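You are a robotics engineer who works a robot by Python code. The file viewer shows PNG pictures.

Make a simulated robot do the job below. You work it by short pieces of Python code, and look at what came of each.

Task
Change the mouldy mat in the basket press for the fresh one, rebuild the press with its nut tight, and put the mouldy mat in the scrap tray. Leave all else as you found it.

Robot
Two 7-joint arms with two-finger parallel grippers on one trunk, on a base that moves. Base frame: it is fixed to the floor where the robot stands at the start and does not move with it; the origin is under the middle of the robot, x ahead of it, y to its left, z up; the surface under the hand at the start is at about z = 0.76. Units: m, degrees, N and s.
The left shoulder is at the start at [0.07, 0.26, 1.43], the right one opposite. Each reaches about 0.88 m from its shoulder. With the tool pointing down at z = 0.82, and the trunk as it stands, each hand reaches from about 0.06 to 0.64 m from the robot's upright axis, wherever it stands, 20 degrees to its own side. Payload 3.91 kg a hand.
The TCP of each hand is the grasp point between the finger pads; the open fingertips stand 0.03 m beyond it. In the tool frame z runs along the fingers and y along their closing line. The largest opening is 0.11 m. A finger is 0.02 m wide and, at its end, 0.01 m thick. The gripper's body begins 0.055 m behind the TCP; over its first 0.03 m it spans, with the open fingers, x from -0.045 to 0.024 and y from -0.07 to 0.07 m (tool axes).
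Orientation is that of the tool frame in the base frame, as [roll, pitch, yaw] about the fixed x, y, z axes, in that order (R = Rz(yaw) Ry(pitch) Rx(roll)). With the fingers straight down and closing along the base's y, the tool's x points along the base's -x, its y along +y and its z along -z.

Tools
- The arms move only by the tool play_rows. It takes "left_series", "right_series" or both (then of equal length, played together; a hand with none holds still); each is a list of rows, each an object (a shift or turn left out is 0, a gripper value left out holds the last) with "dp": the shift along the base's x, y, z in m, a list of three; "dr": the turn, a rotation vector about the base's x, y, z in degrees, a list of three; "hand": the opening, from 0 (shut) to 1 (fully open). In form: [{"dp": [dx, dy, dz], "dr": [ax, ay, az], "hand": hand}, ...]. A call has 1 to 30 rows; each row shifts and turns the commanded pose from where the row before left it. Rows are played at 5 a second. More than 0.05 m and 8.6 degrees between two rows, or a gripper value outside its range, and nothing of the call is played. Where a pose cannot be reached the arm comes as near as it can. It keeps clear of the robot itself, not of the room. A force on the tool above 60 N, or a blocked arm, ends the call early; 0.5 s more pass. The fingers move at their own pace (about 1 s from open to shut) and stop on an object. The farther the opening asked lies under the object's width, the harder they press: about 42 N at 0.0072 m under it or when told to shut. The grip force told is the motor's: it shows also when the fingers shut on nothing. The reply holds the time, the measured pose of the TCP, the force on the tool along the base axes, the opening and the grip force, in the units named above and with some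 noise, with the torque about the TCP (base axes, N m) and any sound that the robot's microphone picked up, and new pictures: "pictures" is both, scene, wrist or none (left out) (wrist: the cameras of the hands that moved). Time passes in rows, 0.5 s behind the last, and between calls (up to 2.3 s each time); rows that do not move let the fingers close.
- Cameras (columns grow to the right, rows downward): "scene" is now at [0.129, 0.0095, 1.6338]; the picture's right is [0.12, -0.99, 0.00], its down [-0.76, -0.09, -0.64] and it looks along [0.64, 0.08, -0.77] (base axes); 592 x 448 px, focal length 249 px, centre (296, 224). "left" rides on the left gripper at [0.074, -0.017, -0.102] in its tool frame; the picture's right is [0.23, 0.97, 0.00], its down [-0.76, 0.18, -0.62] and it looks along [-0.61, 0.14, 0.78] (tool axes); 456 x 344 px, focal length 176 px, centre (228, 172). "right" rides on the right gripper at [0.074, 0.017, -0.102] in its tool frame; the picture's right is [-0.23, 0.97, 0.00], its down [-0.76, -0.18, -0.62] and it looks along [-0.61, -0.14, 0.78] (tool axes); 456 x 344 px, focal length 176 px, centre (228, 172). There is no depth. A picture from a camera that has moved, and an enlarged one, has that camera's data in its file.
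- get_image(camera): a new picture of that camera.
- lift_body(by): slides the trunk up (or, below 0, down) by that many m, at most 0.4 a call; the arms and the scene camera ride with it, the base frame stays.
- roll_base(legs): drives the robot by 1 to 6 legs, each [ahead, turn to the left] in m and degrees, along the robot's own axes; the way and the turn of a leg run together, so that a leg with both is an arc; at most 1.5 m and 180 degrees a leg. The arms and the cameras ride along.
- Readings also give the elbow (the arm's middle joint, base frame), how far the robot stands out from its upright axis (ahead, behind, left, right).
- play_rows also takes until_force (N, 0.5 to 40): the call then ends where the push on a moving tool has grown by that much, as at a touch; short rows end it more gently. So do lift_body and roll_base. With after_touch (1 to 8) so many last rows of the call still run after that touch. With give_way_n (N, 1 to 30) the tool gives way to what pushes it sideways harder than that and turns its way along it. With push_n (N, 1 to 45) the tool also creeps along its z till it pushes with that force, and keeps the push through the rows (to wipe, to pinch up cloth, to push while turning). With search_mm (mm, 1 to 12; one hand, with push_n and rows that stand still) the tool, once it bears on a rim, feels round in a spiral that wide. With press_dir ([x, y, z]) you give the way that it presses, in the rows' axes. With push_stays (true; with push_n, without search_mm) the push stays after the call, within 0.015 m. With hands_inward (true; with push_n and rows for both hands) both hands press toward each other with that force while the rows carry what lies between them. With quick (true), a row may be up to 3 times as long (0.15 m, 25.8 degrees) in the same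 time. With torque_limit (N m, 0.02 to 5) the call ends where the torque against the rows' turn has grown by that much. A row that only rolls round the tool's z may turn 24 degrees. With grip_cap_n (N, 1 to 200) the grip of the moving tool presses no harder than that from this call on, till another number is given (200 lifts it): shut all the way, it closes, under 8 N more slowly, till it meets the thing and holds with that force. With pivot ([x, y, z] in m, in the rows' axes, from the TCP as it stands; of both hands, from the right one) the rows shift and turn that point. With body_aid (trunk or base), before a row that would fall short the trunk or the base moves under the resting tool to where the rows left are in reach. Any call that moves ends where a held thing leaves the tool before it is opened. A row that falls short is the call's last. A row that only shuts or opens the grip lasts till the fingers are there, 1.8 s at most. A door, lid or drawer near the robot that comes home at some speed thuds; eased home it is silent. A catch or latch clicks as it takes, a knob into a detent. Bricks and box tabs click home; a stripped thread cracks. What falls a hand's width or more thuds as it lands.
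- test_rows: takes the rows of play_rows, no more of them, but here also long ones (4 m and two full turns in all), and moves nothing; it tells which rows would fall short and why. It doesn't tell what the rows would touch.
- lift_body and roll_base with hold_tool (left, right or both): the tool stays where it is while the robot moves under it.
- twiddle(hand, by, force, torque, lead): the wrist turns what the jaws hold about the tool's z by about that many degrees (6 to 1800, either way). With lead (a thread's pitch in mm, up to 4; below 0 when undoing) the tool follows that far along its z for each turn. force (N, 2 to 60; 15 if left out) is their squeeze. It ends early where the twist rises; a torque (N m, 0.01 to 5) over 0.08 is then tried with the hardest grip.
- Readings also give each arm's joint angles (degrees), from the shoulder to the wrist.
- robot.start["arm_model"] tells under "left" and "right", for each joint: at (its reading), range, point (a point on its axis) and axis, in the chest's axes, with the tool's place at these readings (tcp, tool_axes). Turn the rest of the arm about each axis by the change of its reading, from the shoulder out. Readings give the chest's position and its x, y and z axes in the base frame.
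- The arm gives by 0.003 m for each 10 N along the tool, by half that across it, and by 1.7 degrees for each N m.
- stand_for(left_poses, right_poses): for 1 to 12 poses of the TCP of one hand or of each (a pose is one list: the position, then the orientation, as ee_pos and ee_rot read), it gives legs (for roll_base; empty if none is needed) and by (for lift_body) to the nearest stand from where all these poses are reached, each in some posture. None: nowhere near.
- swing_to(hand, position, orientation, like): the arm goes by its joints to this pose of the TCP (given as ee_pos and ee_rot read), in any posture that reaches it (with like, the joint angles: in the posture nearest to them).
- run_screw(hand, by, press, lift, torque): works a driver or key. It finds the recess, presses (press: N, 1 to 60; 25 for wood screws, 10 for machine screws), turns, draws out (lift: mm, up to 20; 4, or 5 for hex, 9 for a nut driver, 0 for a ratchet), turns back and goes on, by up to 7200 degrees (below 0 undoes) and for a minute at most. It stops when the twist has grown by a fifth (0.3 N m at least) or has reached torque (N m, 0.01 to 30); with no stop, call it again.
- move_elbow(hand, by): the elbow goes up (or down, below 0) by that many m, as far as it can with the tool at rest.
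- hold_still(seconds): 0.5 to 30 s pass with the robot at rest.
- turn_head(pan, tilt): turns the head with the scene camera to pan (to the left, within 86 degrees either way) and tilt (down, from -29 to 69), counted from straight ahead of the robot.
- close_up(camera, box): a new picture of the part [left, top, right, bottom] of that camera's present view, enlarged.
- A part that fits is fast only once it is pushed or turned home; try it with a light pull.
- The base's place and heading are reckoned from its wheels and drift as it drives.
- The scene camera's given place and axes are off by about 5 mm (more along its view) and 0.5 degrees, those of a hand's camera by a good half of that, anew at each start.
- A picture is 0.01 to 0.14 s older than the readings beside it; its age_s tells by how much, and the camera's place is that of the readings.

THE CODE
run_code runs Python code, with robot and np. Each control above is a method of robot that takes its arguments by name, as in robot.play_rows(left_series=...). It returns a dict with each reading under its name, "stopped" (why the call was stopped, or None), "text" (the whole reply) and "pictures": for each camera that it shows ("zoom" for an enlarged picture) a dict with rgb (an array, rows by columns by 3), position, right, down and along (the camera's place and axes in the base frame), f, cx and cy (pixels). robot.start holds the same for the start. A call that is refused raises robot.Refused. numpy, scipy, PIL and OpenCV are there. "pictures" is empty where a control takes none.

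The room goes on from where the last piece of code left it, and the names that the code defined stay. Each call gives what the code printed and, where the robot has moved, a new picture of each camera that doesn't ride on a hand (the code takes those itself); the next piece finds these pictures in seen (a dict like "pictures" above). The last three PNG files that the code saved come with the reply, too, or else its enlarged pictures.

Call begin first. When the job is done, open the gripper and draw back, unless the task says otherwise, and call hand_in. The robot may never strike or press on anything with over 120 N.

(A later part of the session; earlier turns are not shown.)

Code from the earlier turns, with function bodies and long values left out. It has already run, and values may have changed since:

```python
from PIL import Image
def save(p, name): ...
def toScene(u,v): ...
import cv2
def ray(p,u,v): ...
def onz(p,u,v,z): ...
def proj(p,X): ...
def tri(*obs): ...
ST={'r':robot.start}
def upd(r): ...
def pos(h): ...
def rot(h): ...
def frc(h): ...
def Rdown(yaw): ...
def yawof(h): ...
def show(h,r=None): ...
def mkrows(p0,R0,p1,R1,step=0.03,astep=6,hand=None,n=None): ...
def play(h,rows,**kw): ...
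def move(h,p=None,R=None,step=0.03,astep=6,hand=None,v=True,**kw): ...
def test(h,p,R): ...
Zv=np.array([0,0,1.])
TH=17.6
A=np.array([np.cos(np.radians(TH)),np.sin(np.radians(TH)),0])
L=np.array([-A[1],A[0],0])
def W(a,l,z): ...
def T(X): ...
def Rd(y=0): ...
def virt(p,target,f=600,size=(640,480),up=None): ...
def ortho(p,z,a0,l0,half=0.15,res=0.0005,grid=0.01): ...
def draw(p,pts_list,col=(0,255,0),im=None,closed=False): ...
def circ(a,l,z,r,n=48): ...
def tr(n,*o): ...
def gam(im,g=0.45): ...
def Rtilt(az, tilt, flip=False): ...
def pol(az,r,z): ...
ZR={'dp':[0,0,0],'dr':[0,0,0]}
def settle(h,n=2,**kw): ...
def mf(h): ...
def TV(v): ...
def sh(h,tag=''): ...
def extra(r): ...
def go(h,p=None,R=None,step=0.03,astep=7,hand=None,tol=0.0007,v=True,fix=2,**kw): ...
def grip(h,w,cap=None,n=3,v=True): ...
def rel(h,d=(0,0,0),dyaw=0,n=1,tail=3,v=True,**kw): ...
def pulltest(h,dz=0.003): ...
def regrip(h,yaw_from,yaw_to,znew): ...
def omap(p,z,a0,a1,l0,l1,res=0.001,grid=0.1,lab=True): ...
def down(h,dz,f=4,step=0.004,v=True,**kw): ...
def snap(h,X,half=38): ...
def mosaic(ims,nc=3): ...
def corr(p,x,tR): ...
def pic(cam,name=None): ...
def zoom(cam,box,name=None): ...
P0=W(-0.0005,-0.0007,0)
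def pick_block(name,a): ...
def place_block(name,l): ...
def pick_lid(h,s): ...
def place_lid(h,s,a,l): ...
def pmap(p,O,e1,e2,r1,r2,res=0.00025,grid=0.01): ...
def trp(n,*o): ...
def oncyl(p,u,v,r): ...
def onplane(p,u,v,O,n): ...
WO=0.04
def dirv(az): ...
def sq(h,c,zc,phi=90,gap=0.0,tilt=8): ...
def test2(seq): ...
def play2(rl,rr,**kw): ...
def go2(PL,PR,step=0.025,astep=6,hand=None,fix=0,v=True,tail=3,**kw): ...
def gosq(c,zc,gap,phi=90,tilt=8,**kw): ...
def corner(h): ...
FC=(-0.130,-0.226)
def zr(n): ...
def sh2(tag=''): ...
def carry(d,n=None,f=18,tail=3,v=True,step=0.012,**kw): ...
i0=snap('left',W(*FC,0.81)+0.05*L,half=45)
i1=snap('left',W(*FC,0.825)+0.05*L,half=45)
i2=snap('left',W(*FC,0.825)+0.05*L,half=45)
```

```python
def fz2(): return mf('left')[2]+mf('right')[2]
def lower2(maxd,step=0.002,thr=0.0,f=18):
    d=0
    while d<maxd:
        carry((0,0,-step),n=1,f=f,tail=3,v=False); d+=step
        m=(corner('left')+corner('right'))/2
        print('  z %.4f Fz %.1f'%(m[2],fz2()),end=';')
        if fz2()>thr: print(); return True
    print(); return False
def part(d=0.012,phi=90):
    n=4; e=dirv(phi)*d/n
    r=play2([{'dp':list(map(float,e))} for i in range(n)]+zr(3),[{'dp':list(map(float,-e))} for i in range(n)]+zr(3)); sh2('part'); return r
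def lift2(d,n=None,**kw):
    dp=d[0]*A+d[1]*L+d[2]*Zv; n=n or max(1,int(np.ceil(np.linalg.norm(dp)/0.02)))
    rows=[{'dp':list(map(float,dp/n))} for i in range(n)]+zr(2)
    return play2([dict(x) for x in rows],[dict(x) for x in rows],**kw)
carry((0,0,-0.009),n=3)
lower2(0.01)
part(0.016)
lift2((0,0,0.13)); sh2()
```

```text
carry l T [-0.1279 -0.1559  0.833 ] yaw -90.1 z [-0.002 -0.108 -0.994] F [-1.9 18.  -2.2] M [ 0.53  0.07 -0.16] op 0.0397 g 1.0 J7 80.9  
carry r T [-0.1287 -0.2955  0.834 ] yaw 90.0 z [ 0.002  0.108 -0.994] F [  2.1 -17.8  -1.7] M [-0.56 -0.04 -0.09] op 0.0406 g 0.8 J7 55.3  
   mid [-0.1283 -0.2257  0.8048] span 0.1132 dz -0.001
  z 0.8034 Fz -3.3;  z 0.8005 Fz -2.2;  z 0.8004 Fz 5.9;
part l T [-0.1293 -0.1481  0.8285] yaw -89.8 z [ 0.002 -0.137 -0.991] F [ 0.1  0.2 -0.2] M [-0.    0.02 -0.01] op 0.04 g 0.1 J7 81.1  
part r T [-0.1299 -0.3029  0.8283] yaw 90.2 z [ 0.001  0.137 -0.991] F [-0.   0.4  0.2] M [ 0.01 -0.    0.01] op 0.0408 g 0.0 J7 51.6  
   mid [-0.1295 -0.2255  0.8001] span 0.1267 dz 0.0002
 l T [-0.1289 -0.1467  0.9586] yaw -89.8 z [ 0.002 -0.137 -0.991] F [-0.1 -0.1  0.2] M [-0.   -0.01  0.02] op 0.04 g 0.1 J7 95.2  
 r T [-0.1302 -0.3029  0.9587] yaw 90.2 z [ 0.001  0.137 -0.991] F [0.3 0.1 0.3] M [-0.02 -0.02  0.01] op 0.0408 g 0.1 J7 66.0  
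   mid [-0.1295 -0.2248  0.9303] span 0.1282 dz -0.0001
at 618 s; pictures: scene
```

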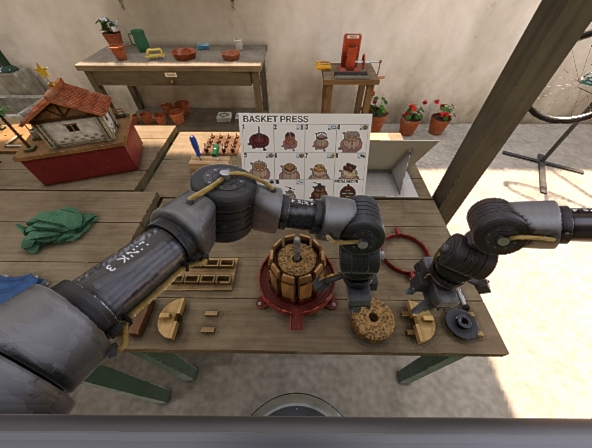

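```python
go('right',W(-0.08,-0.40,1.0),Rd(90),fix=0,v=False)
go('left',W(-0.17,-0.10,1.07),Rd(-90),fix=0,v=False)
go('left',W(-0.1,0.15,1.09),Rd(-90),fix=0,v=False,hand=1)
go('left',W(0.04,0.31,0.93),Rd(-90),fix=0)
RK1=snap('left',W(0.04,0.33,0.79),half=110)
go('left',W(0.0,0.33,0.90),Rd(0),fix=0)
RK2=snap('left',W(0.04,0.33,0.79),half=110)
go('left',W(0.04,0.33,0.90),Rd(-180),fix=0,astep=8)
RK3=snap('left',W(0.04,0.33,0.79),half=110)
Image.fromarray(np.vstack([gam(omap(z,0.79,-0.04,0.12,0.2,0.5,res=0.0003,grid=0.02),0.7) for z in (RK1,RK2,RK3)])).save('a.png')
```

```text
l T [0.04   0.3107 0.9293] yaw -89.9 z [-0.     0.002 -1.   ] F [ 0.3  0.4 -0.2] M [-0.01 -0.03  0.04] op 0.11 g 0.2 J7 51.3  
 l T [0.0011 0.3297 0.8983] yaw -0.1 z [-0.003  0.002 -1.   ] F [0.1 0.3 0.1] M [-0.01  0.03 -0.02] op 0.11 g 0.0 J7 135.1  
 l T [0.041  0.3288 0.9002] yaw -180.0 z [-0.002  0.002 -1.   ] F [ 0.1 -0.1  0.4] M [-0.    0.02 -0.01] op 0.11 g 0.1 J7 -42.8
at 635 s; pictures: scene, a.png
```

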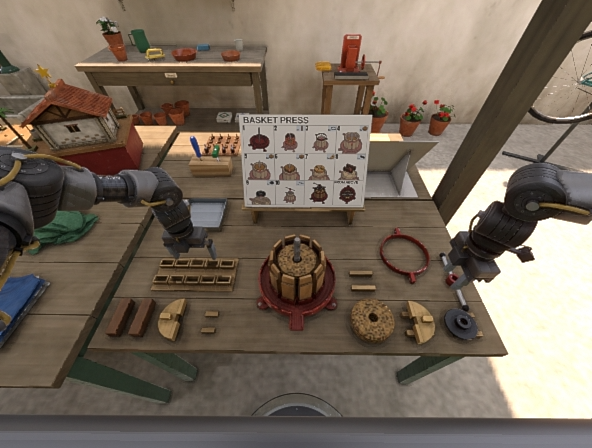

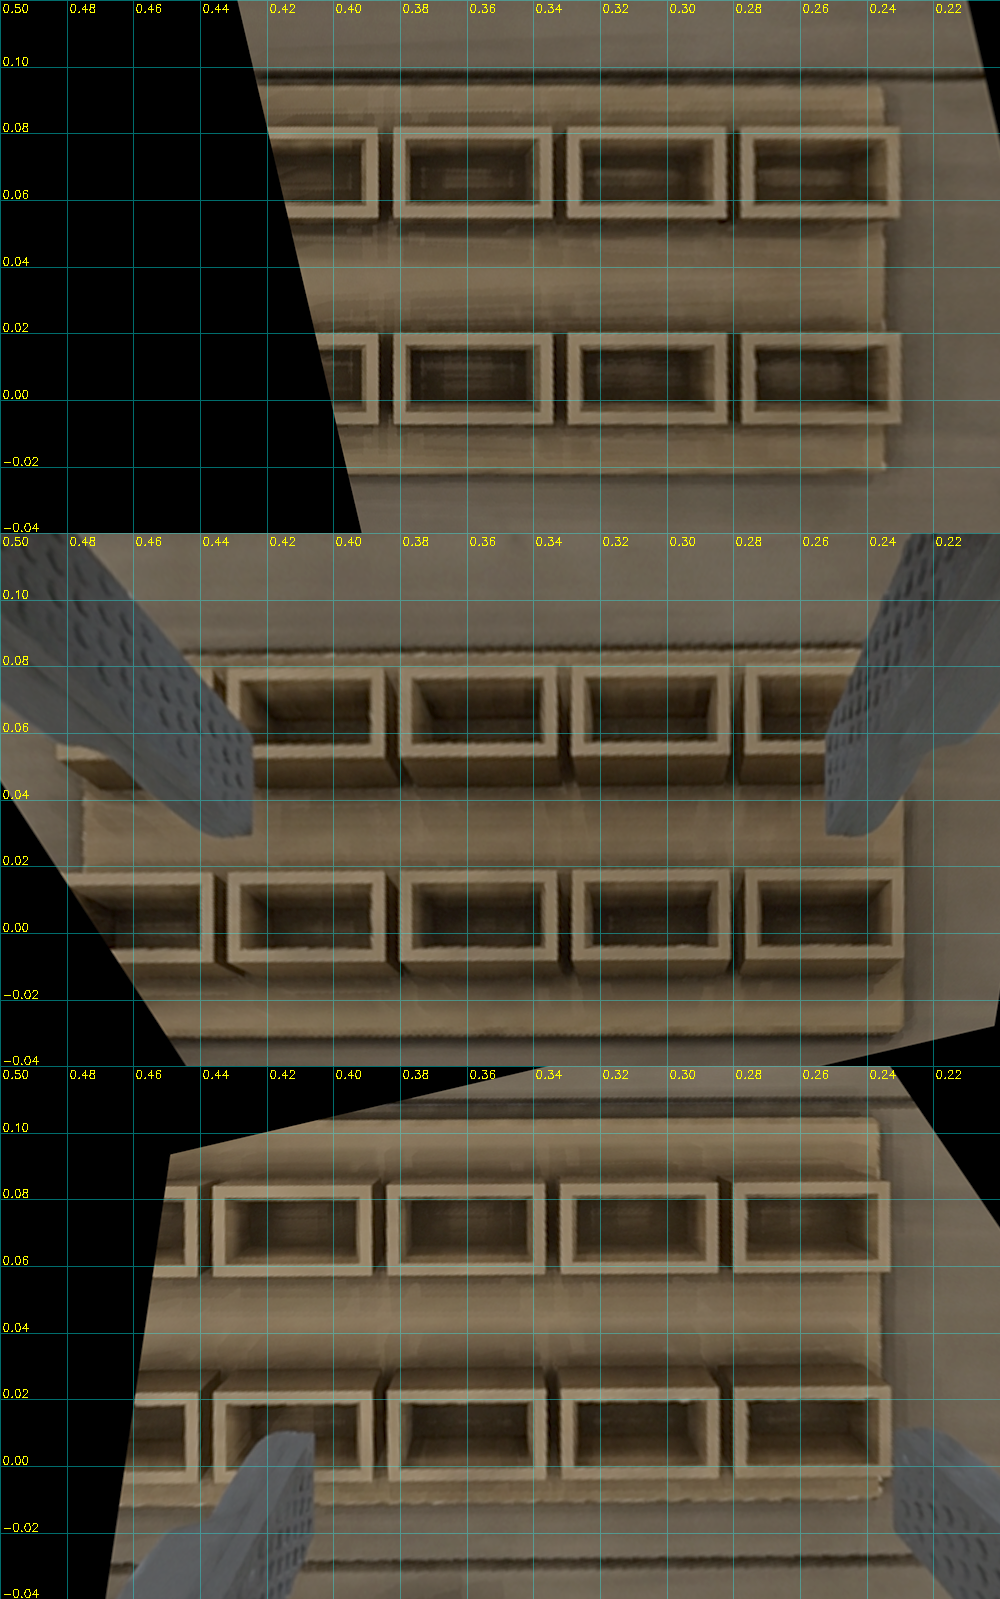

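```python
go('left',W(0.0,0.2,1.08),Rd(-180),fix=0,v=False)
go('left',W(0.0,0.0,1.09),Rd(-180),fix=0)
SV1=snap('left',W(0,0,0.95),half=100)
go('left',W(0.0,0.0,1.09),Rd(-90),fix=0,v=False)
SV2=snap('left',W(0,0,0.95),half=100)
go('left',W(0.0,0.0,1.09),Rd(-15),fix=0,v=True)
SV3=snap('left',W(0,0,0.95),half=100)
def rect(az,r0,r1,w,z):
    d=dirv(az); t=dirv(az+90); return np.array([P0+d*r+t*s*w/2+z*Zv for r,s in [(r0,-1),(r0,1),(r1,1),(r1,-1),(r0,-1)]])
ims=[]
for z in (SV1,SV2,SV3):
    q=dict(z); q['rgb']=draw(z,[rect(az,0.0665,0.0735,0.035,0.95) for az in range(18,378,36)])
    ims.append(gam(omap(q,0.95,-0.09,0.09,-0.09,0.09,res=0.0003,grid=0.02),0.7))
Image.fromarray(np.hstack(ims)).save('a.png')
```

```text
l T [-0.0009  0.0023  1.0892] yaw -179.8 z [ 0.004 -0.003 -1.   ] F [-0.  -0.3 -0. ] M [0.   0.04 0.  ] op 0.11 g 0.1 J7 -4.6  
 l T [ 0.0004 -0.0015  1.0897] yaw -14.6 z [ 0.001  0.003 -1.   ] F [-0.1 -0.1  0.1] M [-0.03 -0.01 -0.05] op 0.11 g 0.1 J7 160.3
at 646 s; pictures: scene, a.png
```

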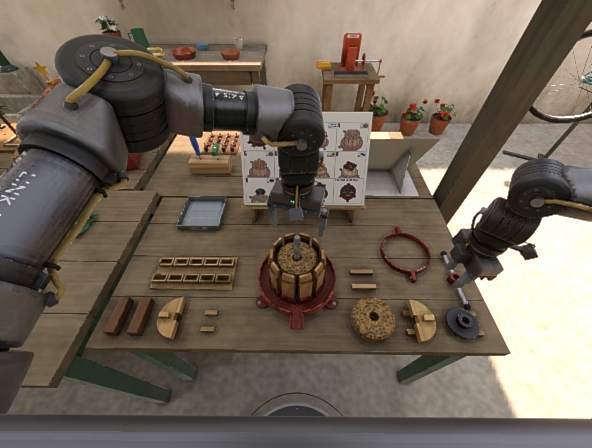

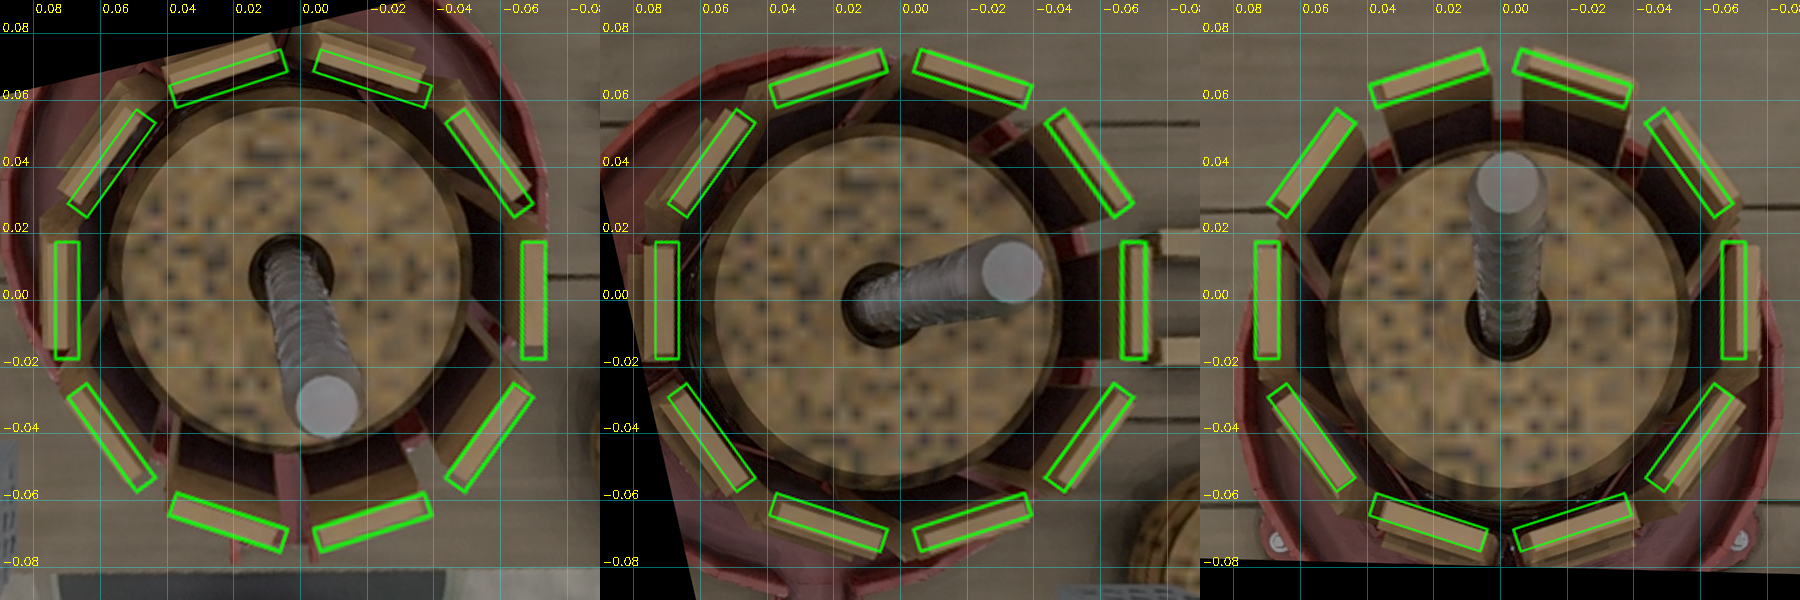

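```python
STV={}
def goyaw(h,p,y0,y1,**kw):
    # long turns in parts so that the wrist goes the intended way
    p0=pos(h); n=max(1,int(np.ceil(abs(y1-y0)/100)))
    for i in range(1,n+1): r=go(h,p0+(np.array(p)-p0)*i/n,Rd(y0+(y1-y0)*i/n),astep=8,fix=0,v=False,**kw)
    return r
def curyaw(h):
    y=yawof(h)-TH
    return (y-20)%360-340 if h=='left' else (y+20)%360-20
def curyaw(h):
    y=yawof(h)-TH
    return ((y+345)%360)-345 if h=='left' else ((y+15)%360)-15
def pick_stave(az,yaw):
    h='left'; R=Rd(yaw)
    goyaw(h,pol(az,0.073,1.075),curyaw(h),yaw,hand=0.021/0.11)
    go(h,pol(az,0.073,0.995),R,step=0.015,v=False)
    r=go(h,pol(az,0.073,0.965),R,step=0.005,until_force=3,fix=1)
    assert not r['stopped']
    grip(h,0.0,cap=200,n=4); STV[az]={'pick':(pos(h),rot(h)),'yaw':yaw}
    assert 0.006<ST['r']['left_opening']<0.014
    STV[az]['img0']=snap(h,pol(az,0.076,0.86),half=60)
    r=rel(h,d=(0,0,0.04),n=10,until_force=10); assert not r['stopped']
pick_stave(90,-180)
z=snap('left',pol(90,0.076,0.86),half=60)
Image.fromarray(gam(np.hstack([STV[90]['img0']['rgb'],z['rgb']]),0.7)).save('a.png')
```

```text
l T [-0.0011  0.0731  0.9635] yaw 179.9 z [ 0.  0. -1.] F [-0.4 -0.3  0.1] M [ 0.04 -0.03  0.03] op 0.021 g 0.0 J7 -5.9  
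grip l T [-0.0009  0.0732  0.9634] yaw 179.9 z [ 0.     0.005 -1.   ] F [0.2 0.4 0.3] M [0.09 0.   0.02] op 0.0078 g 41.6 J7 -5.9  
 l T [-0.      0.0741  1.0035] yaw 179.9 z [ 0.     0.003 -1.   ] F [ 0.3 -0.1 -0.7] M [-0.03  0.01  0.  ] op 0.0078 g 42.4 J7 -4.6
at 663 s; pictures: scene, a.png
```

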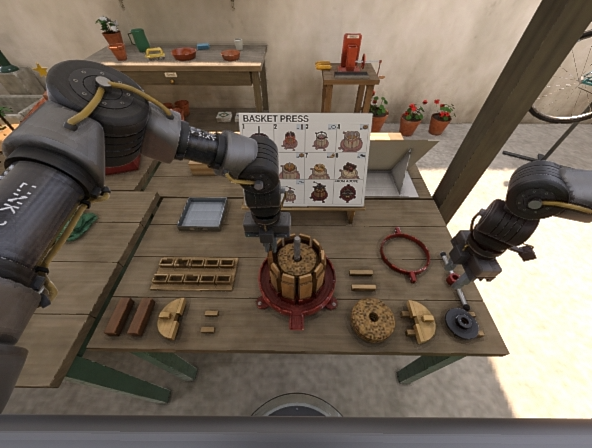

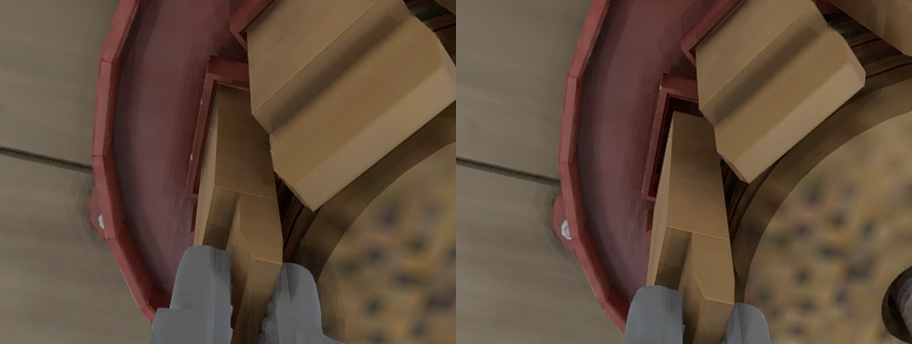

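```python
SLOT={90:(0.069,0.410),54:(0.069,0.358),126:(0.069,0.3065),-126:(0.0075,0.410),-90:(0.0075,0.358),-54:(0.0075,0.3065)}
def boxlines(c,w,t,z): # rack slot outline, width along l
    return np.array([W(c[0]+sa*t/2,c[1]+sl*w/2,z) for sa,sl in [(1,1),(1,-1),(-1,-1),(-1,1),(1,1)]])
def stave_side(az):
    # sign of the stave body's offset along tool y
    return np.sign(STV[az]['pick'][1].as_matrix()[:,1]@dirv(az))
def foot(az,h='left'):
    s=stave_side(az); return np.array([pos(h)+rot(h).apply([sx*0.018,s*0.0035+sy*0.009,0.157]) for sx,sy in [(1,1),(1,-1),(-1,-1),(-1,1),(1,1)]])
def over_rack(az,yaw=-90):
    h='left'; c=SLOT[az]; R=Rd(yaw); off=R.apply([0,stave_side(az)*0.0035,0]); STV[az]['ryaw']=yaw
    goyaw(h,W(c[0],c[1],1.11)-off,curyaw(h),yaw)
    go(h,W(c[0],c[1],0.975)-off,R,step=0.02,v=False,fix=1)
    go(h,W(c[0],c[1],0.953)-off,R,step=0.008,until_force=3)
    z=snap(h,W(c[0],c[1],0.80),half=38)
    return z
rel('left',d=(0,0.02,0.03),n=4,v=False); rel('left',d=(0,0.08,0.07),n=5,v=False)
z=over_rack(90)
Image.fromarray(cv2.resize(gam(np.hstack([z['rgb'],draw(z,[foot(90)],(255,0,0),draw(z,[boxlines(SLOT[90],0.04,0.02,0.79)]))]),0.7),None,fx=1.5,fy=1.5)).save('a.png')
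```

```text
l T [0.073  0.4102 0.9529] yaw -90.0 z [-0.002 -0.002 -1.   ] F [ 0.2 -0.  -0.5] M [-0.02  0.02  0.  ] op 0.0078 g 42.3 J7 32.4
at 675 s; pictures: scene, a.png
```

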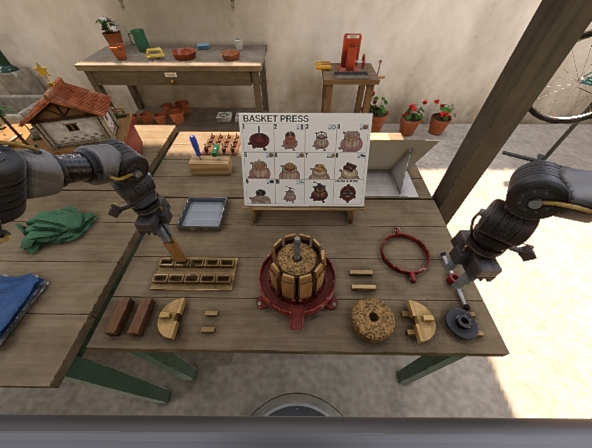

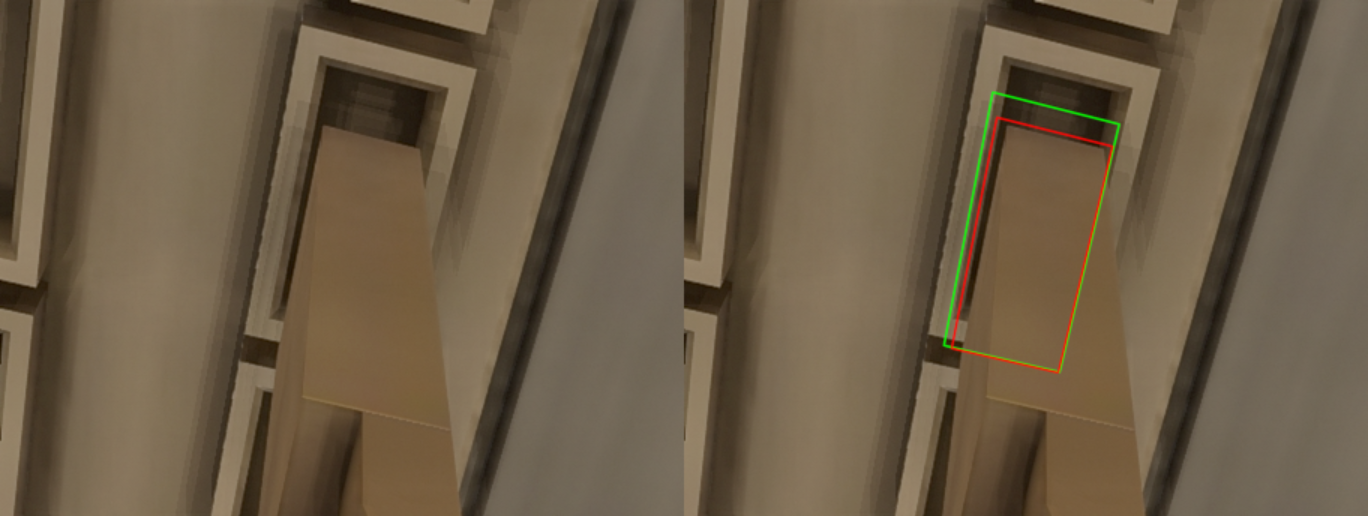

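```python
def px(z,u,v,zz,s=1.5): return T(onz(z,u/s,v/s,zz))
print('slot',px(z,326,57,0.7855),px(z,433,89,0.7855),px(z,270,319,0.7855)); print('foot',px(z,323,126,0.796),px(z,419,149,0.796))
rel('left',d=(0,0.006,-0.004),n=3,until_force=3)
z=snap('left',W(0.069,0.415,0.80),half=38)
Image.fromarray(cv2.resize(gam(z['rgb'],0.7),None,fx=1.5,fy=1.5)).save('a.png')
```

```text
slot [0.0608 0.4344 0.7855] [0.0779 0.4338 0.7855] [0.06   0.3931 0.7855]
foot [0.0621 0.4271 0.796 ] [0.0771 0.4273 0.796 ]
 l T [0.072  0.4148 0.9481] yaw -90.0 z [-0.002 -0.002 -1.   ] F [-0.3  0.1 -0.2] M [0.02 0.05 0.  ] op 0.0078 g 42.2 J7 31.6
at 677 s; pictures: scene, a.png
```

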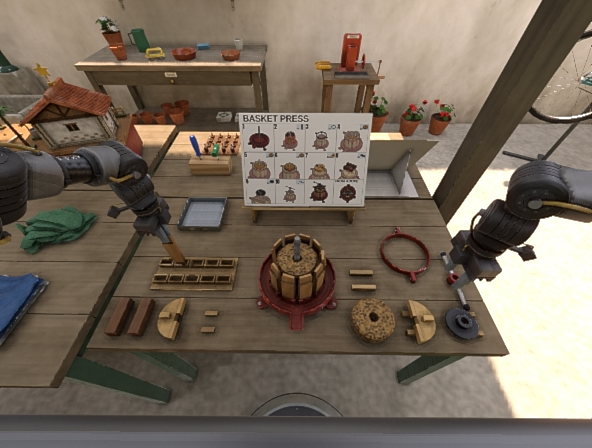

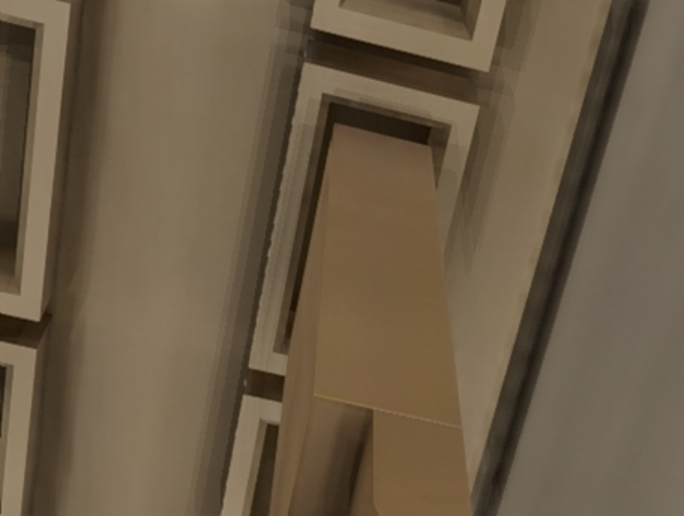

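```python
st=down('left',0.035,f=4,step=0.003)
z=snap('left',W(0.069,0.415,0.80),half=38)
Image.fromarray(cv2.resize(gam(z['rgb'],0.7),None,fx=1.5,fy=1.5)).save('a.png')
```

```text
down stopped in row 11 (left hand): the force on the tool changed by as much as was asked; the commanded pose now lies on the row's line, as far along as the tool got l T [0.0728 0.416  0.9237] yaw -90.0 z [-0.003 -0.003 -1.   ] F [ 0.6 -0.8  0.5] M [-0.09 -0.03  0.01] op 0.0078 g 42.4 J7 30.7
at 680 s; pictures: scene, a.png
```

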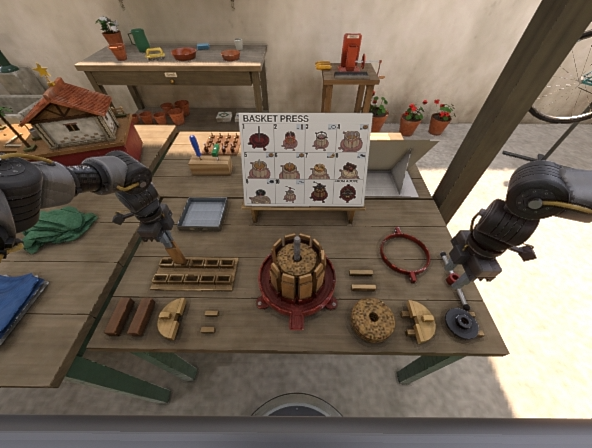

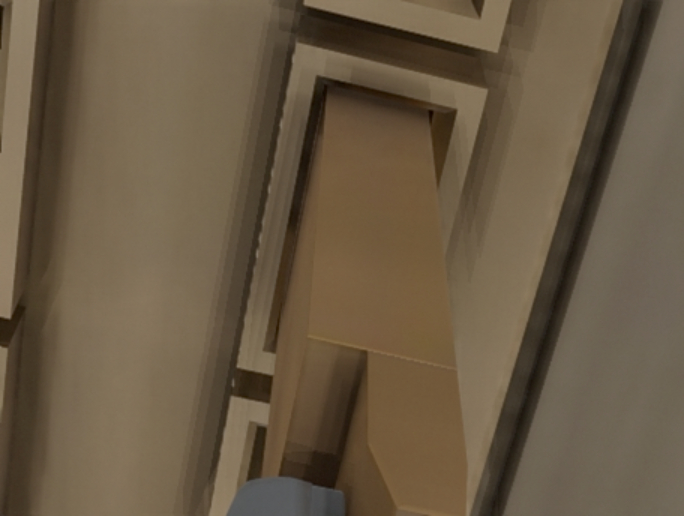

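```python
SLOT={90:(0.069,0.4135),54:(0.069,0.361),126:(0.069,0.3085),-126:(0.007,0.4135),-90:(0.007,0.361),-54:(0.007,0.3085)}
def release_stave(az):
    h='left'; STV[az]['rack']=(pos(h),rot(h))
    grip(h,0.024,v=False); rel(h,d=(0,0,0.03),n=4,v=False,tail=0); rel(h,d=(0,0,0.13),n=5,v=False)
def rack_stave(az,ryaw):
    z=over_rack(az,ryaw); STV[az]['img1']=z
    st=down('left',0.036,f=4,step=0.003)
    ok=bool(st) and pos('left')[2]<0.930
    if ok: release_stave(az)
    else: print('NOT SEATED',az); rel('left',d=(0,0,0.003))
    return ok
def out_left(az):
    d=TV(dirv(az)); rel('left',d=d*0.02+[0,0,0.03],n=4,v=False,tail=0); rel('left',d=d*0.04+[0,0.03,0.08],n=5,v=False)
release_stave(90)
pick_stave(54,-36); out_left(54)
ok=rack_stave(54,-90)
Image.fromarray(cv2.resize(gam(np.hstack([STV[54]['img0']['rgb'],STV[54]['img1']['rgb']]),0.7),None,fx=1.5,fy=1.5)).save('a.png')
```

```text
l T [0.043  0.0585 0.9651] yaw -36.1 z [-0.003 -0.002 -1.   ] F [-0.1 -0.1  0.1] M [-0.06 -0.01 -0.03] op 0.0207 g 0.1 J7 126.1  
grip l T [0.0435 0.0588 0.965 ] yaw -35.8 z [-0.001  0.005 -1.   ] F [0.7 0.6 0.2] M [ 0.18 -0.12  0.02] op 0.0077 g 41.7 J7 126.3  
 l T [0.0451 0.0581 1.0044] yaw -36.0 z [-0.004  0.001 -1.   ] F [ 0.1  0.  -0.5] M [0.02 0.   0.01] op 0.0077 g 42.4 J7 127.2  
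 l T [0.0644 0.3626 0.953 ] yaw -90.3 z [-0.01   0.004 -1.   ] F [ 0.2  0.3 -0.6] M [ 0.   -0.02 -0.04] op 0.0077 g 42.7 J7 41.1  
down stopped in row 6 (left hand): the force on the tool changed by as much as was asked; the commanded pose now lies on the row's line, as far along as the tool got l T [0.0647 0.3606 0.9401] yaw -90.3 z [-0.009  0.002 -1.   ] F [-0.  -0.3  0.4] M [ 0.   -0.02  0.04] op 0.0076 g 41.9 J7 40.8  
NOT SEATED 54
 l T [0.0651 0.3605 0.9441] yaw -90.3 z [-0.01   0.004 -1.   ] F [-0.1 -0.  -0.5] M [ 0.01 -0.03 -0.03] op 0.0076 g 41.9 J7 40.8
at 713 s; pictures: scene, a.png
```

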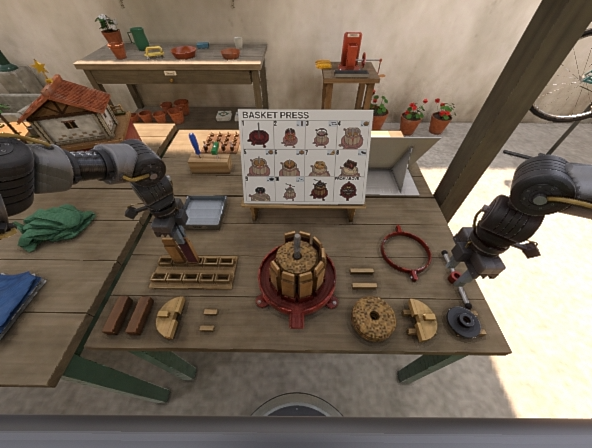

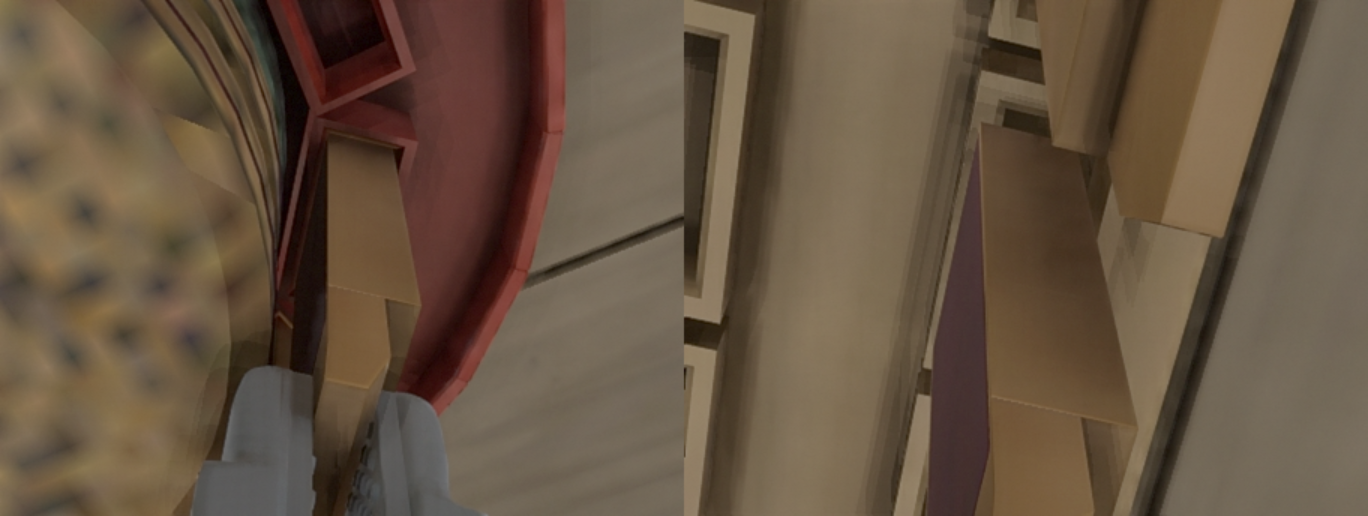

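```python
Y0=0.0027; FL=0.157
def footc(az,h='left'): return pos(h)+rot(h).apply([STV[az].get('x0',0),stave_side(az)*Y0,FL])
def aim(az,target,h='left',tol=0.0006,it=4):
    for i in range(it):
        e=np.array(target)-footc(az,h); e[2]=0
        if np.linalg.norm(e)<tol: break
        rel(h,d=TV(e)*(1 if np.linalg.norm(e)>0.002 else 0.7),v=False,tail=3)
    print('aim err',TV(np.array(target)-footc(az,h))[:2])
def seat(az,target,zseat,zrim,depth=0.03):
    h='left'
    for k,(da,dl) in enumerate([(0,0)]):
        aim(az,target)
        st=down(h,pos(h)[2]-zseat+0.008,f=4,step=0.003)
        if st and pos(h)[2]<zseat+0.005: return True
    print('NOT SEATED',az); rel(h,d=(0,0,0.004)); return False
def rack_stave(az,ryaw,fly=True):
    if fly: STV[az]['img1']=over_rack(az,ryaw); rel('left',d=(0,0,-0.007),n=2,v=False,until_force=3)
    ok=seat(az,W(*SLOT[az],0),0.9237,0.940)
    STV[az]['img2']=snap('left',W(*SLOT[az],0.80),half=38)
    if ok: release_stave(az)
    return ok
ok=rack_stave(54,-90,fly=False)
if ok:
    pick_stave(126,-144); out_left(126); ok=rack_stave(126,-90)
Image.fromarray(gam(np.hstack([STV[a_][k]['rgb'] for a_,k in [(54,'img2'),(126,'img1'),(126,'img2')] if a_ in STV]),0.7)).save('a.png')
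```

```text
aim err [ 0.0001 -0.0003]
down stopped in row 9 (left hand): the force on the tool changed by as much as was asked; the commanded pose now lies on the row's line, as far along as the tool got l T [0.0682 0.3607 0.9224] yaw -90.5 z [-0.005  0.004 -1.   ] F [0.9 0.4 0.7] M [-0.02 -0.11  0.01] op 0.0077 g 41.9 J7 39.7  
 l T [-0.043   0.0583  0.9653] yaw -143.8 z [ 0. -0. -1.] F [ 0.1 -0.2  0.1] M [-0.02 -0.05  0.  ] op 0.0208 g 0.0 J7 34.9  
grip l T [-0.0431  0.0585  0.9651] yaw -143.7 z [-0.003  0.004 -1.   ] F [-0.4  0.9 -0.1] M [ 0.2   0.09 -0.04] op 0.0078 g 42.1 J7 34.8  
 l T [-0.0426  0.0581  1.0044] yaw -143.8 z [ 0. -0. -1.] F [-0.1 -0.3 -0.2] M [-0.02 -0.02 -0.04] op 0.0078 g 41.9 J7 36.8  
 l T [0.0729 0.3089 0.9533] yaw -89.9 z [ 0.    -0.003 -1.   ] F [-0.1  0.2 -0.5] M [0.   0.01 0.  ] op 0.0078 g 42.0 J7 45.6  
aim err [-0.0001  0.0005]
down stopped in row 6 (left hand): the force on the tool changed by as much as was asked; the commanded pose now lies on the row's line, as far along as the tool got l T [0.0712 0.308  0.9344] yaw -90.0 z [ 0.003 -0.002 -1.   ] F [ 0.  -0.8 -0.2] M [-0.13 -0.08  0.  ] op 0.0077 g 42.6 J7 45.1  
NOT SEATED 126
 l T [0.0713 0.3091 0.9389] yaw -89.9 z [ 0.002  0.002 -1.   ] F [ 0.1 -0.1 -0.4] M [-0.01 -0.02  0.  ] op 0.0078 g 42.3 J7 45.2
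at 757 s; pictures: scene, a.png
```

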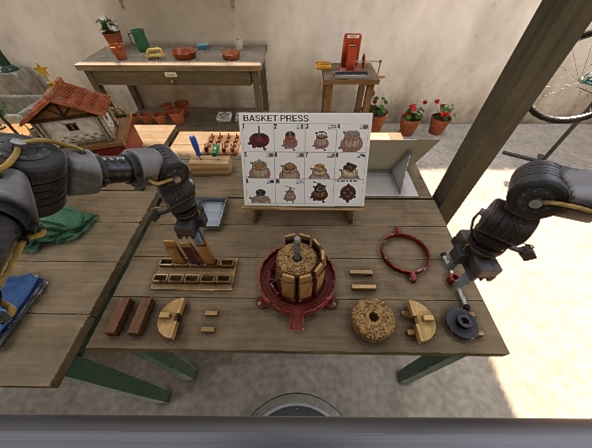

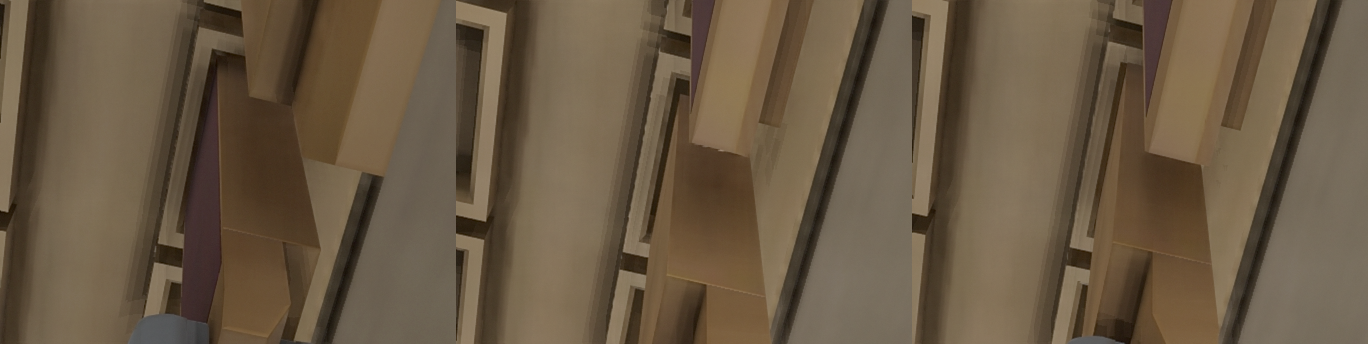

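```python
def seat(az,target,zseat,zrim,aimit=True):
    h='left'
    if aimit: aim(az,target)
    for k in range(4):
        st=down(h,pos(h)[2]-zseat+0.008,f=4 if k==0 else 6,step=0.003)
        if st and pos(h)[2]<zseat+0.004: return True
        if pos(h)[2]>zrim-0.003: break
        F=TV(mf(h)); F[2]=0; n=np.linalg.norm(F)
        if n>0.3: rel(h,d=F/n*min(0.0015,n*0.001),v=False)
    print('NOT SEATED',az); rel(h,d=(0,0,0.004)); return False
rel('left',d=(0,-0.001,0))
ok=seat(126,W(*SLOT[126],0),0.9237,0.940,aimit=False)
if ok: release_stave(126)
SLOT.update({-126:(0.007,0.413),-90:(0.007,0.3605),-54:(0.007,0.308)})
def out_right(az):
    h='left'; d=TV(dirv(az))
    rel(h,d=d*0.015+[0,0,0.03],n=4,v=False,tail=0); rel(h,d=d*0.01+[0,0,0.10],n=6,v=False)
    y=curyaw(h)
    go(h,W(-0.11,-0.07,1.135),Rd(y),fix=0,v=False); go(h,W(-0.11,0.12,1.135),Rd(y),fix=0,v=False)
if ok:
    go('left',W(0,0.15,1.09),Rd(-90),fix=0,v=False)
    pick_stave(-126,-216); out_right(-126); ok=rack_stave(-126,-90)
    Image.fromarray(gam(np.hstack([STV[-126][k]['rgb'] for k in ('img0','img1','img2')]),0.7)).save('a.png')
```

```text
l T [0.0719 0.3077 0.9392] yaw -89.9 z [ 0.002  0.002 -1.   ] F [-0.2  0.  -0.5] M [-0.01  0.    0.01] op 0.0078 g 42.4 J7 45.3  
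down stopped in row 8 (left hand): the force on the tool changed by as much as was asked; the commanded pose now lies on the row's line, as far along as the tool got l T [0.072  0.3074 0.9227] yaw -89.9 z [ 0.002  0.    -1.   ] F [-0.1 -0.5  0.6] M [-0.03 -0.01 -0.01] op 0.0078 g 41.5 J7 44.4  
 l T [-0.0424 -0.0588  0.9649] yaw 143.9 z [ 0.002  0.003 -1.   ] F [ 0.1 -0.1 -0. ] M [-0.01  0.    0.01] op 0.0208 g 0.1 J7 -32.3  
grip l T [-0.043  -0.0587  0.9653] yaw 144.1 z [ 0.002 -0.003 -1.   ] F [-0.3 -0.5  0.1] M [-0.1   0.04  0.06] op 0.0078 g 41.5 J7 -31.9  
 l T [-0.0431 -0.0589  1.0042] yaw 144.1 z [ 0.002  0.    -1.   ] F [ 0.2 -0.3 -0.5] M [0.03 0.   0.01] op 0.0078 g 42.4 J7 -30.4  
OFF 0.004 l T [0.0017 0.4169 1.111 ] yaw -89.8 z [ 0.007  0.    -1.   ] F [ 0.4  0.3 -0.3] M [ 0.04 -0.   -0.03] op 0.0078 g 41.4 J7 42.7  
 l T [0.0026 0.4115 0.9544] yaw -90.0 z [ 0. -0. -1.] F [-0.2  0.2 -0.5] M [ 0.02  0.02 -0.02] op 0.0078 g 42.5 J7 40.3  
aim err [0.0002 0.0007]
down stopped in row 10 (left hand): the force on the tool changed by as much as was asked; the commanded pose now lies on the row's line, as far along as the tool got l T [0.004  0.4128 0.9233] yaw -90.0 z [ 0.002  0.002 -1.   ] F [0.4 0.4 0.3] M [ 0.05 -0.06  0.02] op 0.0078 g 41.4 J7 38.6
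at 811 s; pictures: scene, a.png
```

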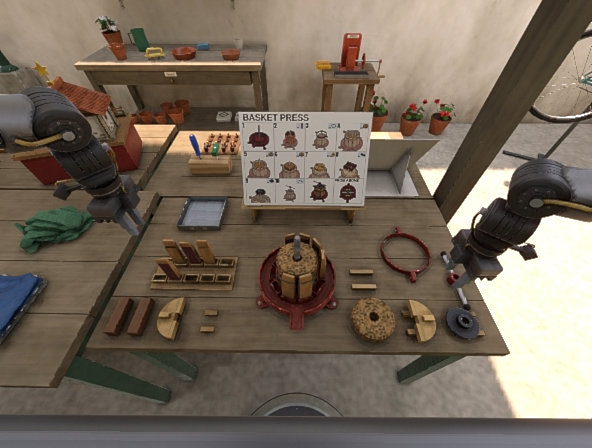

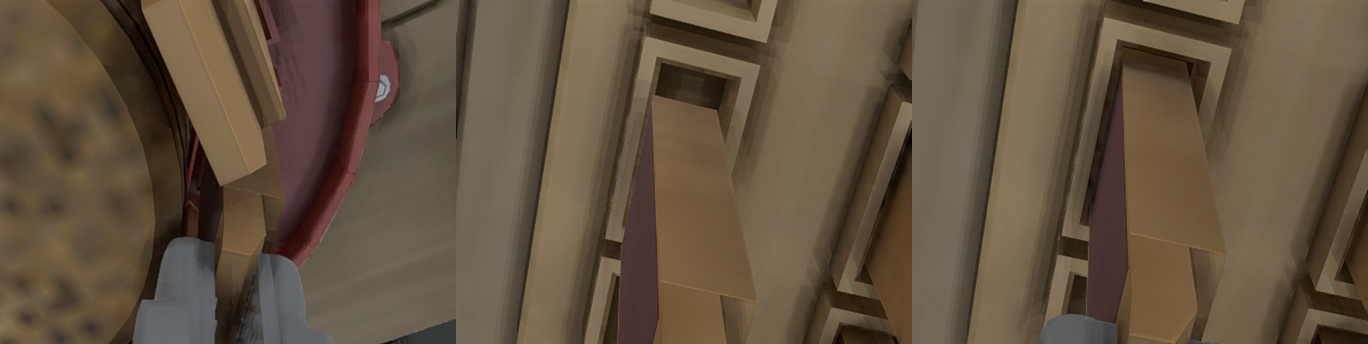

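```python
SLOT.update({-90:(0.0065,0.3605),-54:(0.0065,0.308)})
for az,yw in [(-90,-180),(-54,-144)]:
    go('left',W(0,0.15,1.09),Rd(-90),fix=0,v=False)
    pick_stave(az,yw); out_right(az); ok=rack_stave(az,-90)
    if not ok: break
zs=zoom('scene',[240,215,360,305],'a.png')
```

```text
l T [-0.0003 -0.0719  0.9644] yaw 179.9 z [ 0.004  0.007 -1.   ] F [-0.  -0.1 -0. ] M [ 0.    0.01 -0.02] op 0.0209 g 0.0 J7 -8.1  
grip l T [-0.0001 -0.072   0.9642] yaw -180.0 z [ 0.003 -0.002 -1.   ] F [ 0.1 -1.3  0.2] M [-0.22 -0.01  0.06] op 0.0078 g 41.7 J7 -8.0  
 l T [ 0.0002 -0.0711  1.0046] yaw -180.0 z [ 0.003  0.005 -1.   ] F [-0.1  0.  -0.3] M [ 0.02 -0.01  0.  ] op 0.0078 g 42.2 J7 -6.5  
 l T [0.0009 0.3596 0.9539] yaw -90.0 z [-0.002  0.    -1.   ] F [-0.1  0.2 -0.5] M [-0.01 -0.01  0.01] op 0.0077 g 42.3 J7 48.5  
aim err [-0.0009 -0.0004]
down stopped in row 10 (left hand): the force on the tool changed by as much as was asked; the commanded pose now lies on the row's line, as far along as the tool got l T [0.0048 0.3596 0.9224] yaw -90.0 z [ 0.005  0.003 -1.   ] F [-0.   0.1  1. ] M [ 0.01 -0.    0.04] op 0.0077 g 41.9 J7 46.8  
 l T [ 0.0429 -0.0584  0.9651] yaw -144.0 z [ 0.002 -0.    -1.   ] F [ 0.1 -0.1  0.2] M [0.03 0.   0.02] op 0.0208 g 0.0 J7 19.1  
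grip l T [ 0.0433 -0.0589  0.9654] yaw -144.0 z [ 0.001  0.001 -1.   ] F [ 0.1 -0.6  0. ] M [-0.16 -0.08  0.  ] op 0.0077 g 42.0 J7 18.9  
 l T [ 0.0441 -0.0579  1.005 ] yaw -144.0 z [-0.003  0.004 -1.   ] F [ 0.1  0.2 -0.5] M [-0.02  0.01  0.02] op 0.0077 g 41.6 J7 19.9  
 l T [0.0023 0.308  0.9543] yaw -89.8 z [ 0.002  0.003 -1.   ] F [ 0.   0.  -0.3] M [0.04 0.01 0.01] op 0.0076 g 42.0 J7 56.7  
aim err [-0.0007 -0.0012]
down stopped in row 7 (left hand): the force on the tool changed by as much as was asked; the commanded pose now lies on the row's line, as far along as the tool got l T [0.0023 0.3082 0.9348] yaw -89.9 z [ 0.    -0.002 -1.   ] F [ 0.3 -1.   0.2] M [-0.18 -0.17 -0.01] op 0.0077 g 42.0 J7 55.1  
down stopped in row 7 (left hand): the force on the tool changed by as much as was asked; the commanded pose now lies on the row's line, as far along as the tool got l T [0.0038 0.309  0.9224] yaw -89.9 z [-0.003 -0.002 -1.   ] F [ 0.6 -1.7  0.8] M [-0.2  -0.06  0.02] op 0.0077 g 42.0 J7 54.2
at 906 s; pictures: scene, a.png
```

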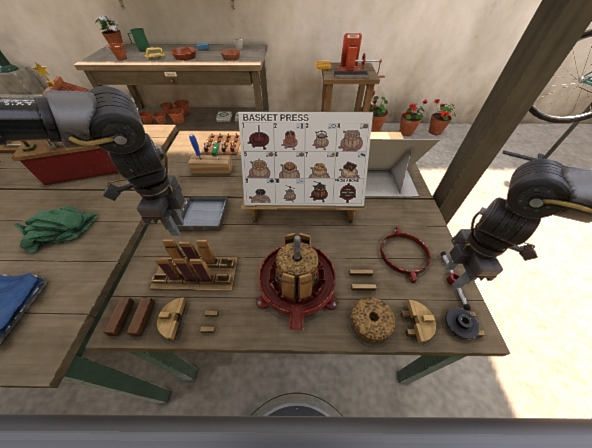

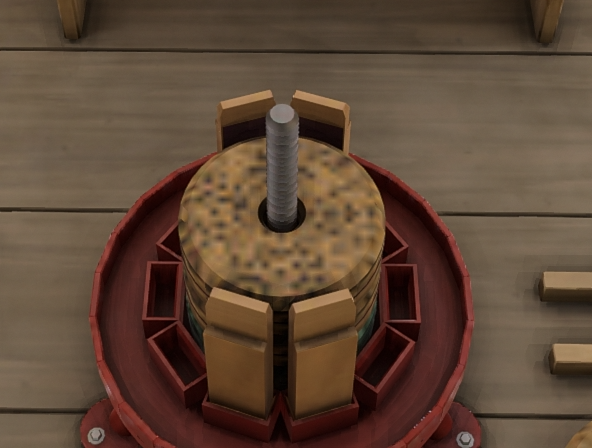

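```python
go('left',pol(108,0.2,1.05),Rtilt(108,30),fix=0,hand=1,v=False)
go('left',pol(108,0.125,0.915),Rtilt(108,30),fix=0)
M1=snap('left',pol(100,0.06,0.87),half=85)
M1v=virt(M1,pol(100,0.06,0.87),f=900,size=(800,700))
im=draw(M1v,[circ(0,0,z,0.0607)[6:22] for z in (0.840,0.868,0.910)])
Image.fromarray(gam(np.hstack([M1v['rgb'],im]),0.7)).save('a.png')
```

```text
l T [-0.0382  0.1194  0.9165] yaw -72.1 z [ 0.155 -0.48  -0.863] F [ 0.4 -0.3  0.2] M [-0.03 -0.03 -0.01] op 0.1094 g 0.0 J7 75.9
at 910 s; pictures: scene, a.png
```

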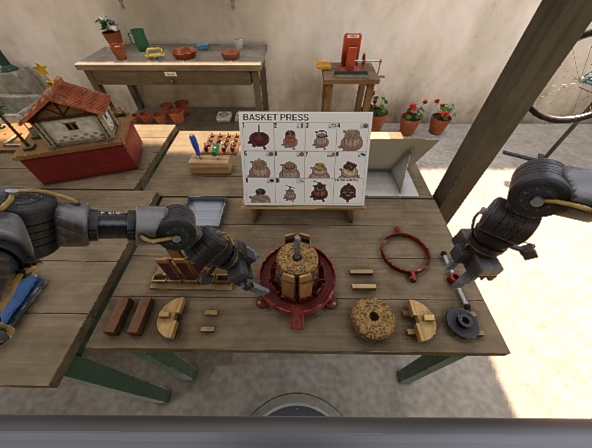

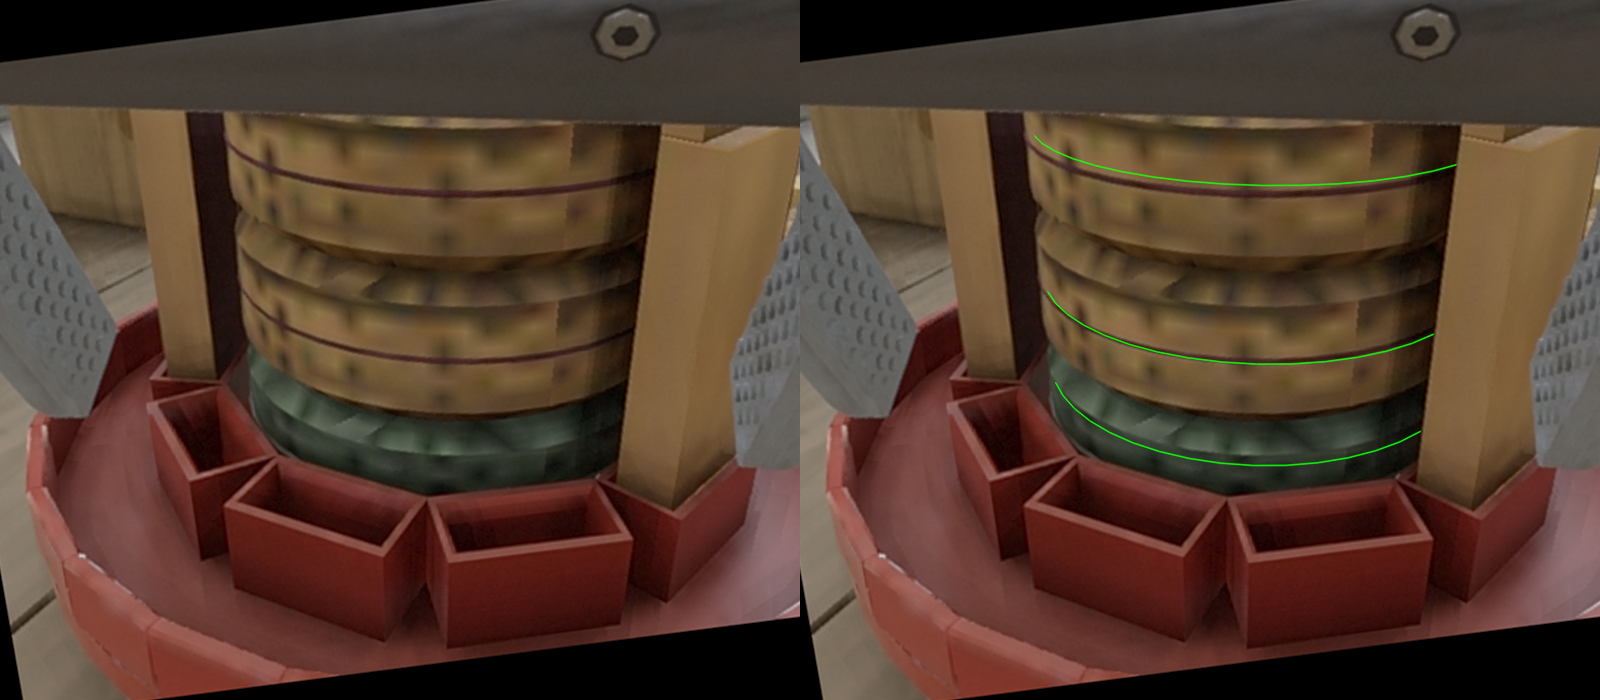

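```python
def grab2(c,zc,ztop,f=18):
    gosq(c,ztop,0.02,hand=WO/0.11,v=False)
    gosq(c,zc+0.04,0.014,v=False,step=0.02)
    r=gosq(c,zc,0.009,fix=1,step=0.008,until_force=4,v=False); assert not r['stopped'], r['stopped']
    play2(zr(14),zr(14),push_n=f,hands_inward=True); sh2('sq')
go('left',pol(100,0.16,1.0),Rtilt(100,15),fix=0,v=False,hand=WO/0.11)
go('left',*sq('left',(0,0),1.0,90,0.04),fix=0,v=False)
go('right',*sq('right',(0,0),1.0,90,0.04),fix=0,v=False,hand=WO/0.11)
grab2((0,0),0.912,0.99)
carry((0,0,0.02),n=5)
```

```text
sq l T [0.0001 0.0702 0.9406] yaw -89.8 z [ 0.002 -0.111 -0.994] F [ 0.4 15.   2.3] M [ 0.5  -0.02 -0.09] op 0.0405 g 0.1 J7 74.3  
sq r T [ 0.0005 -0.0698  0.9412] yaw 89.5 z [-0.001  0.111 -0.994] F [ -0.5 -14.6   2.2] M [-0.45  0.08  0.09] op 0.0408 g 0.4 J7 71.7  
   mid [0.0004 0.0002 0.9122] span 0.1134 dz -0.0006
carry l T [0.     0.0702 0.9592] yaw -89.8 z [ 0.    -0.11  -0.994] F [ 0.4 18.3 -1.6] M [ 0.52 -0.02 -0.08] op 0.0405 g 0.3 J7 75.5  
carry r T [-0.0006 -0.0698  0.9589] yaw 89.5 z [-0.003  0.11  -0.994] F [ -0.5 -18.1  -1.6] M [-0.53 -0.01  0.1 ] op 0.0407 g 0.9 J7 73.2  
   mid [-0.0002  0.0002  0.9303] span 0.1135 dz 0.0003
at 926 s; pictures: scene
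```

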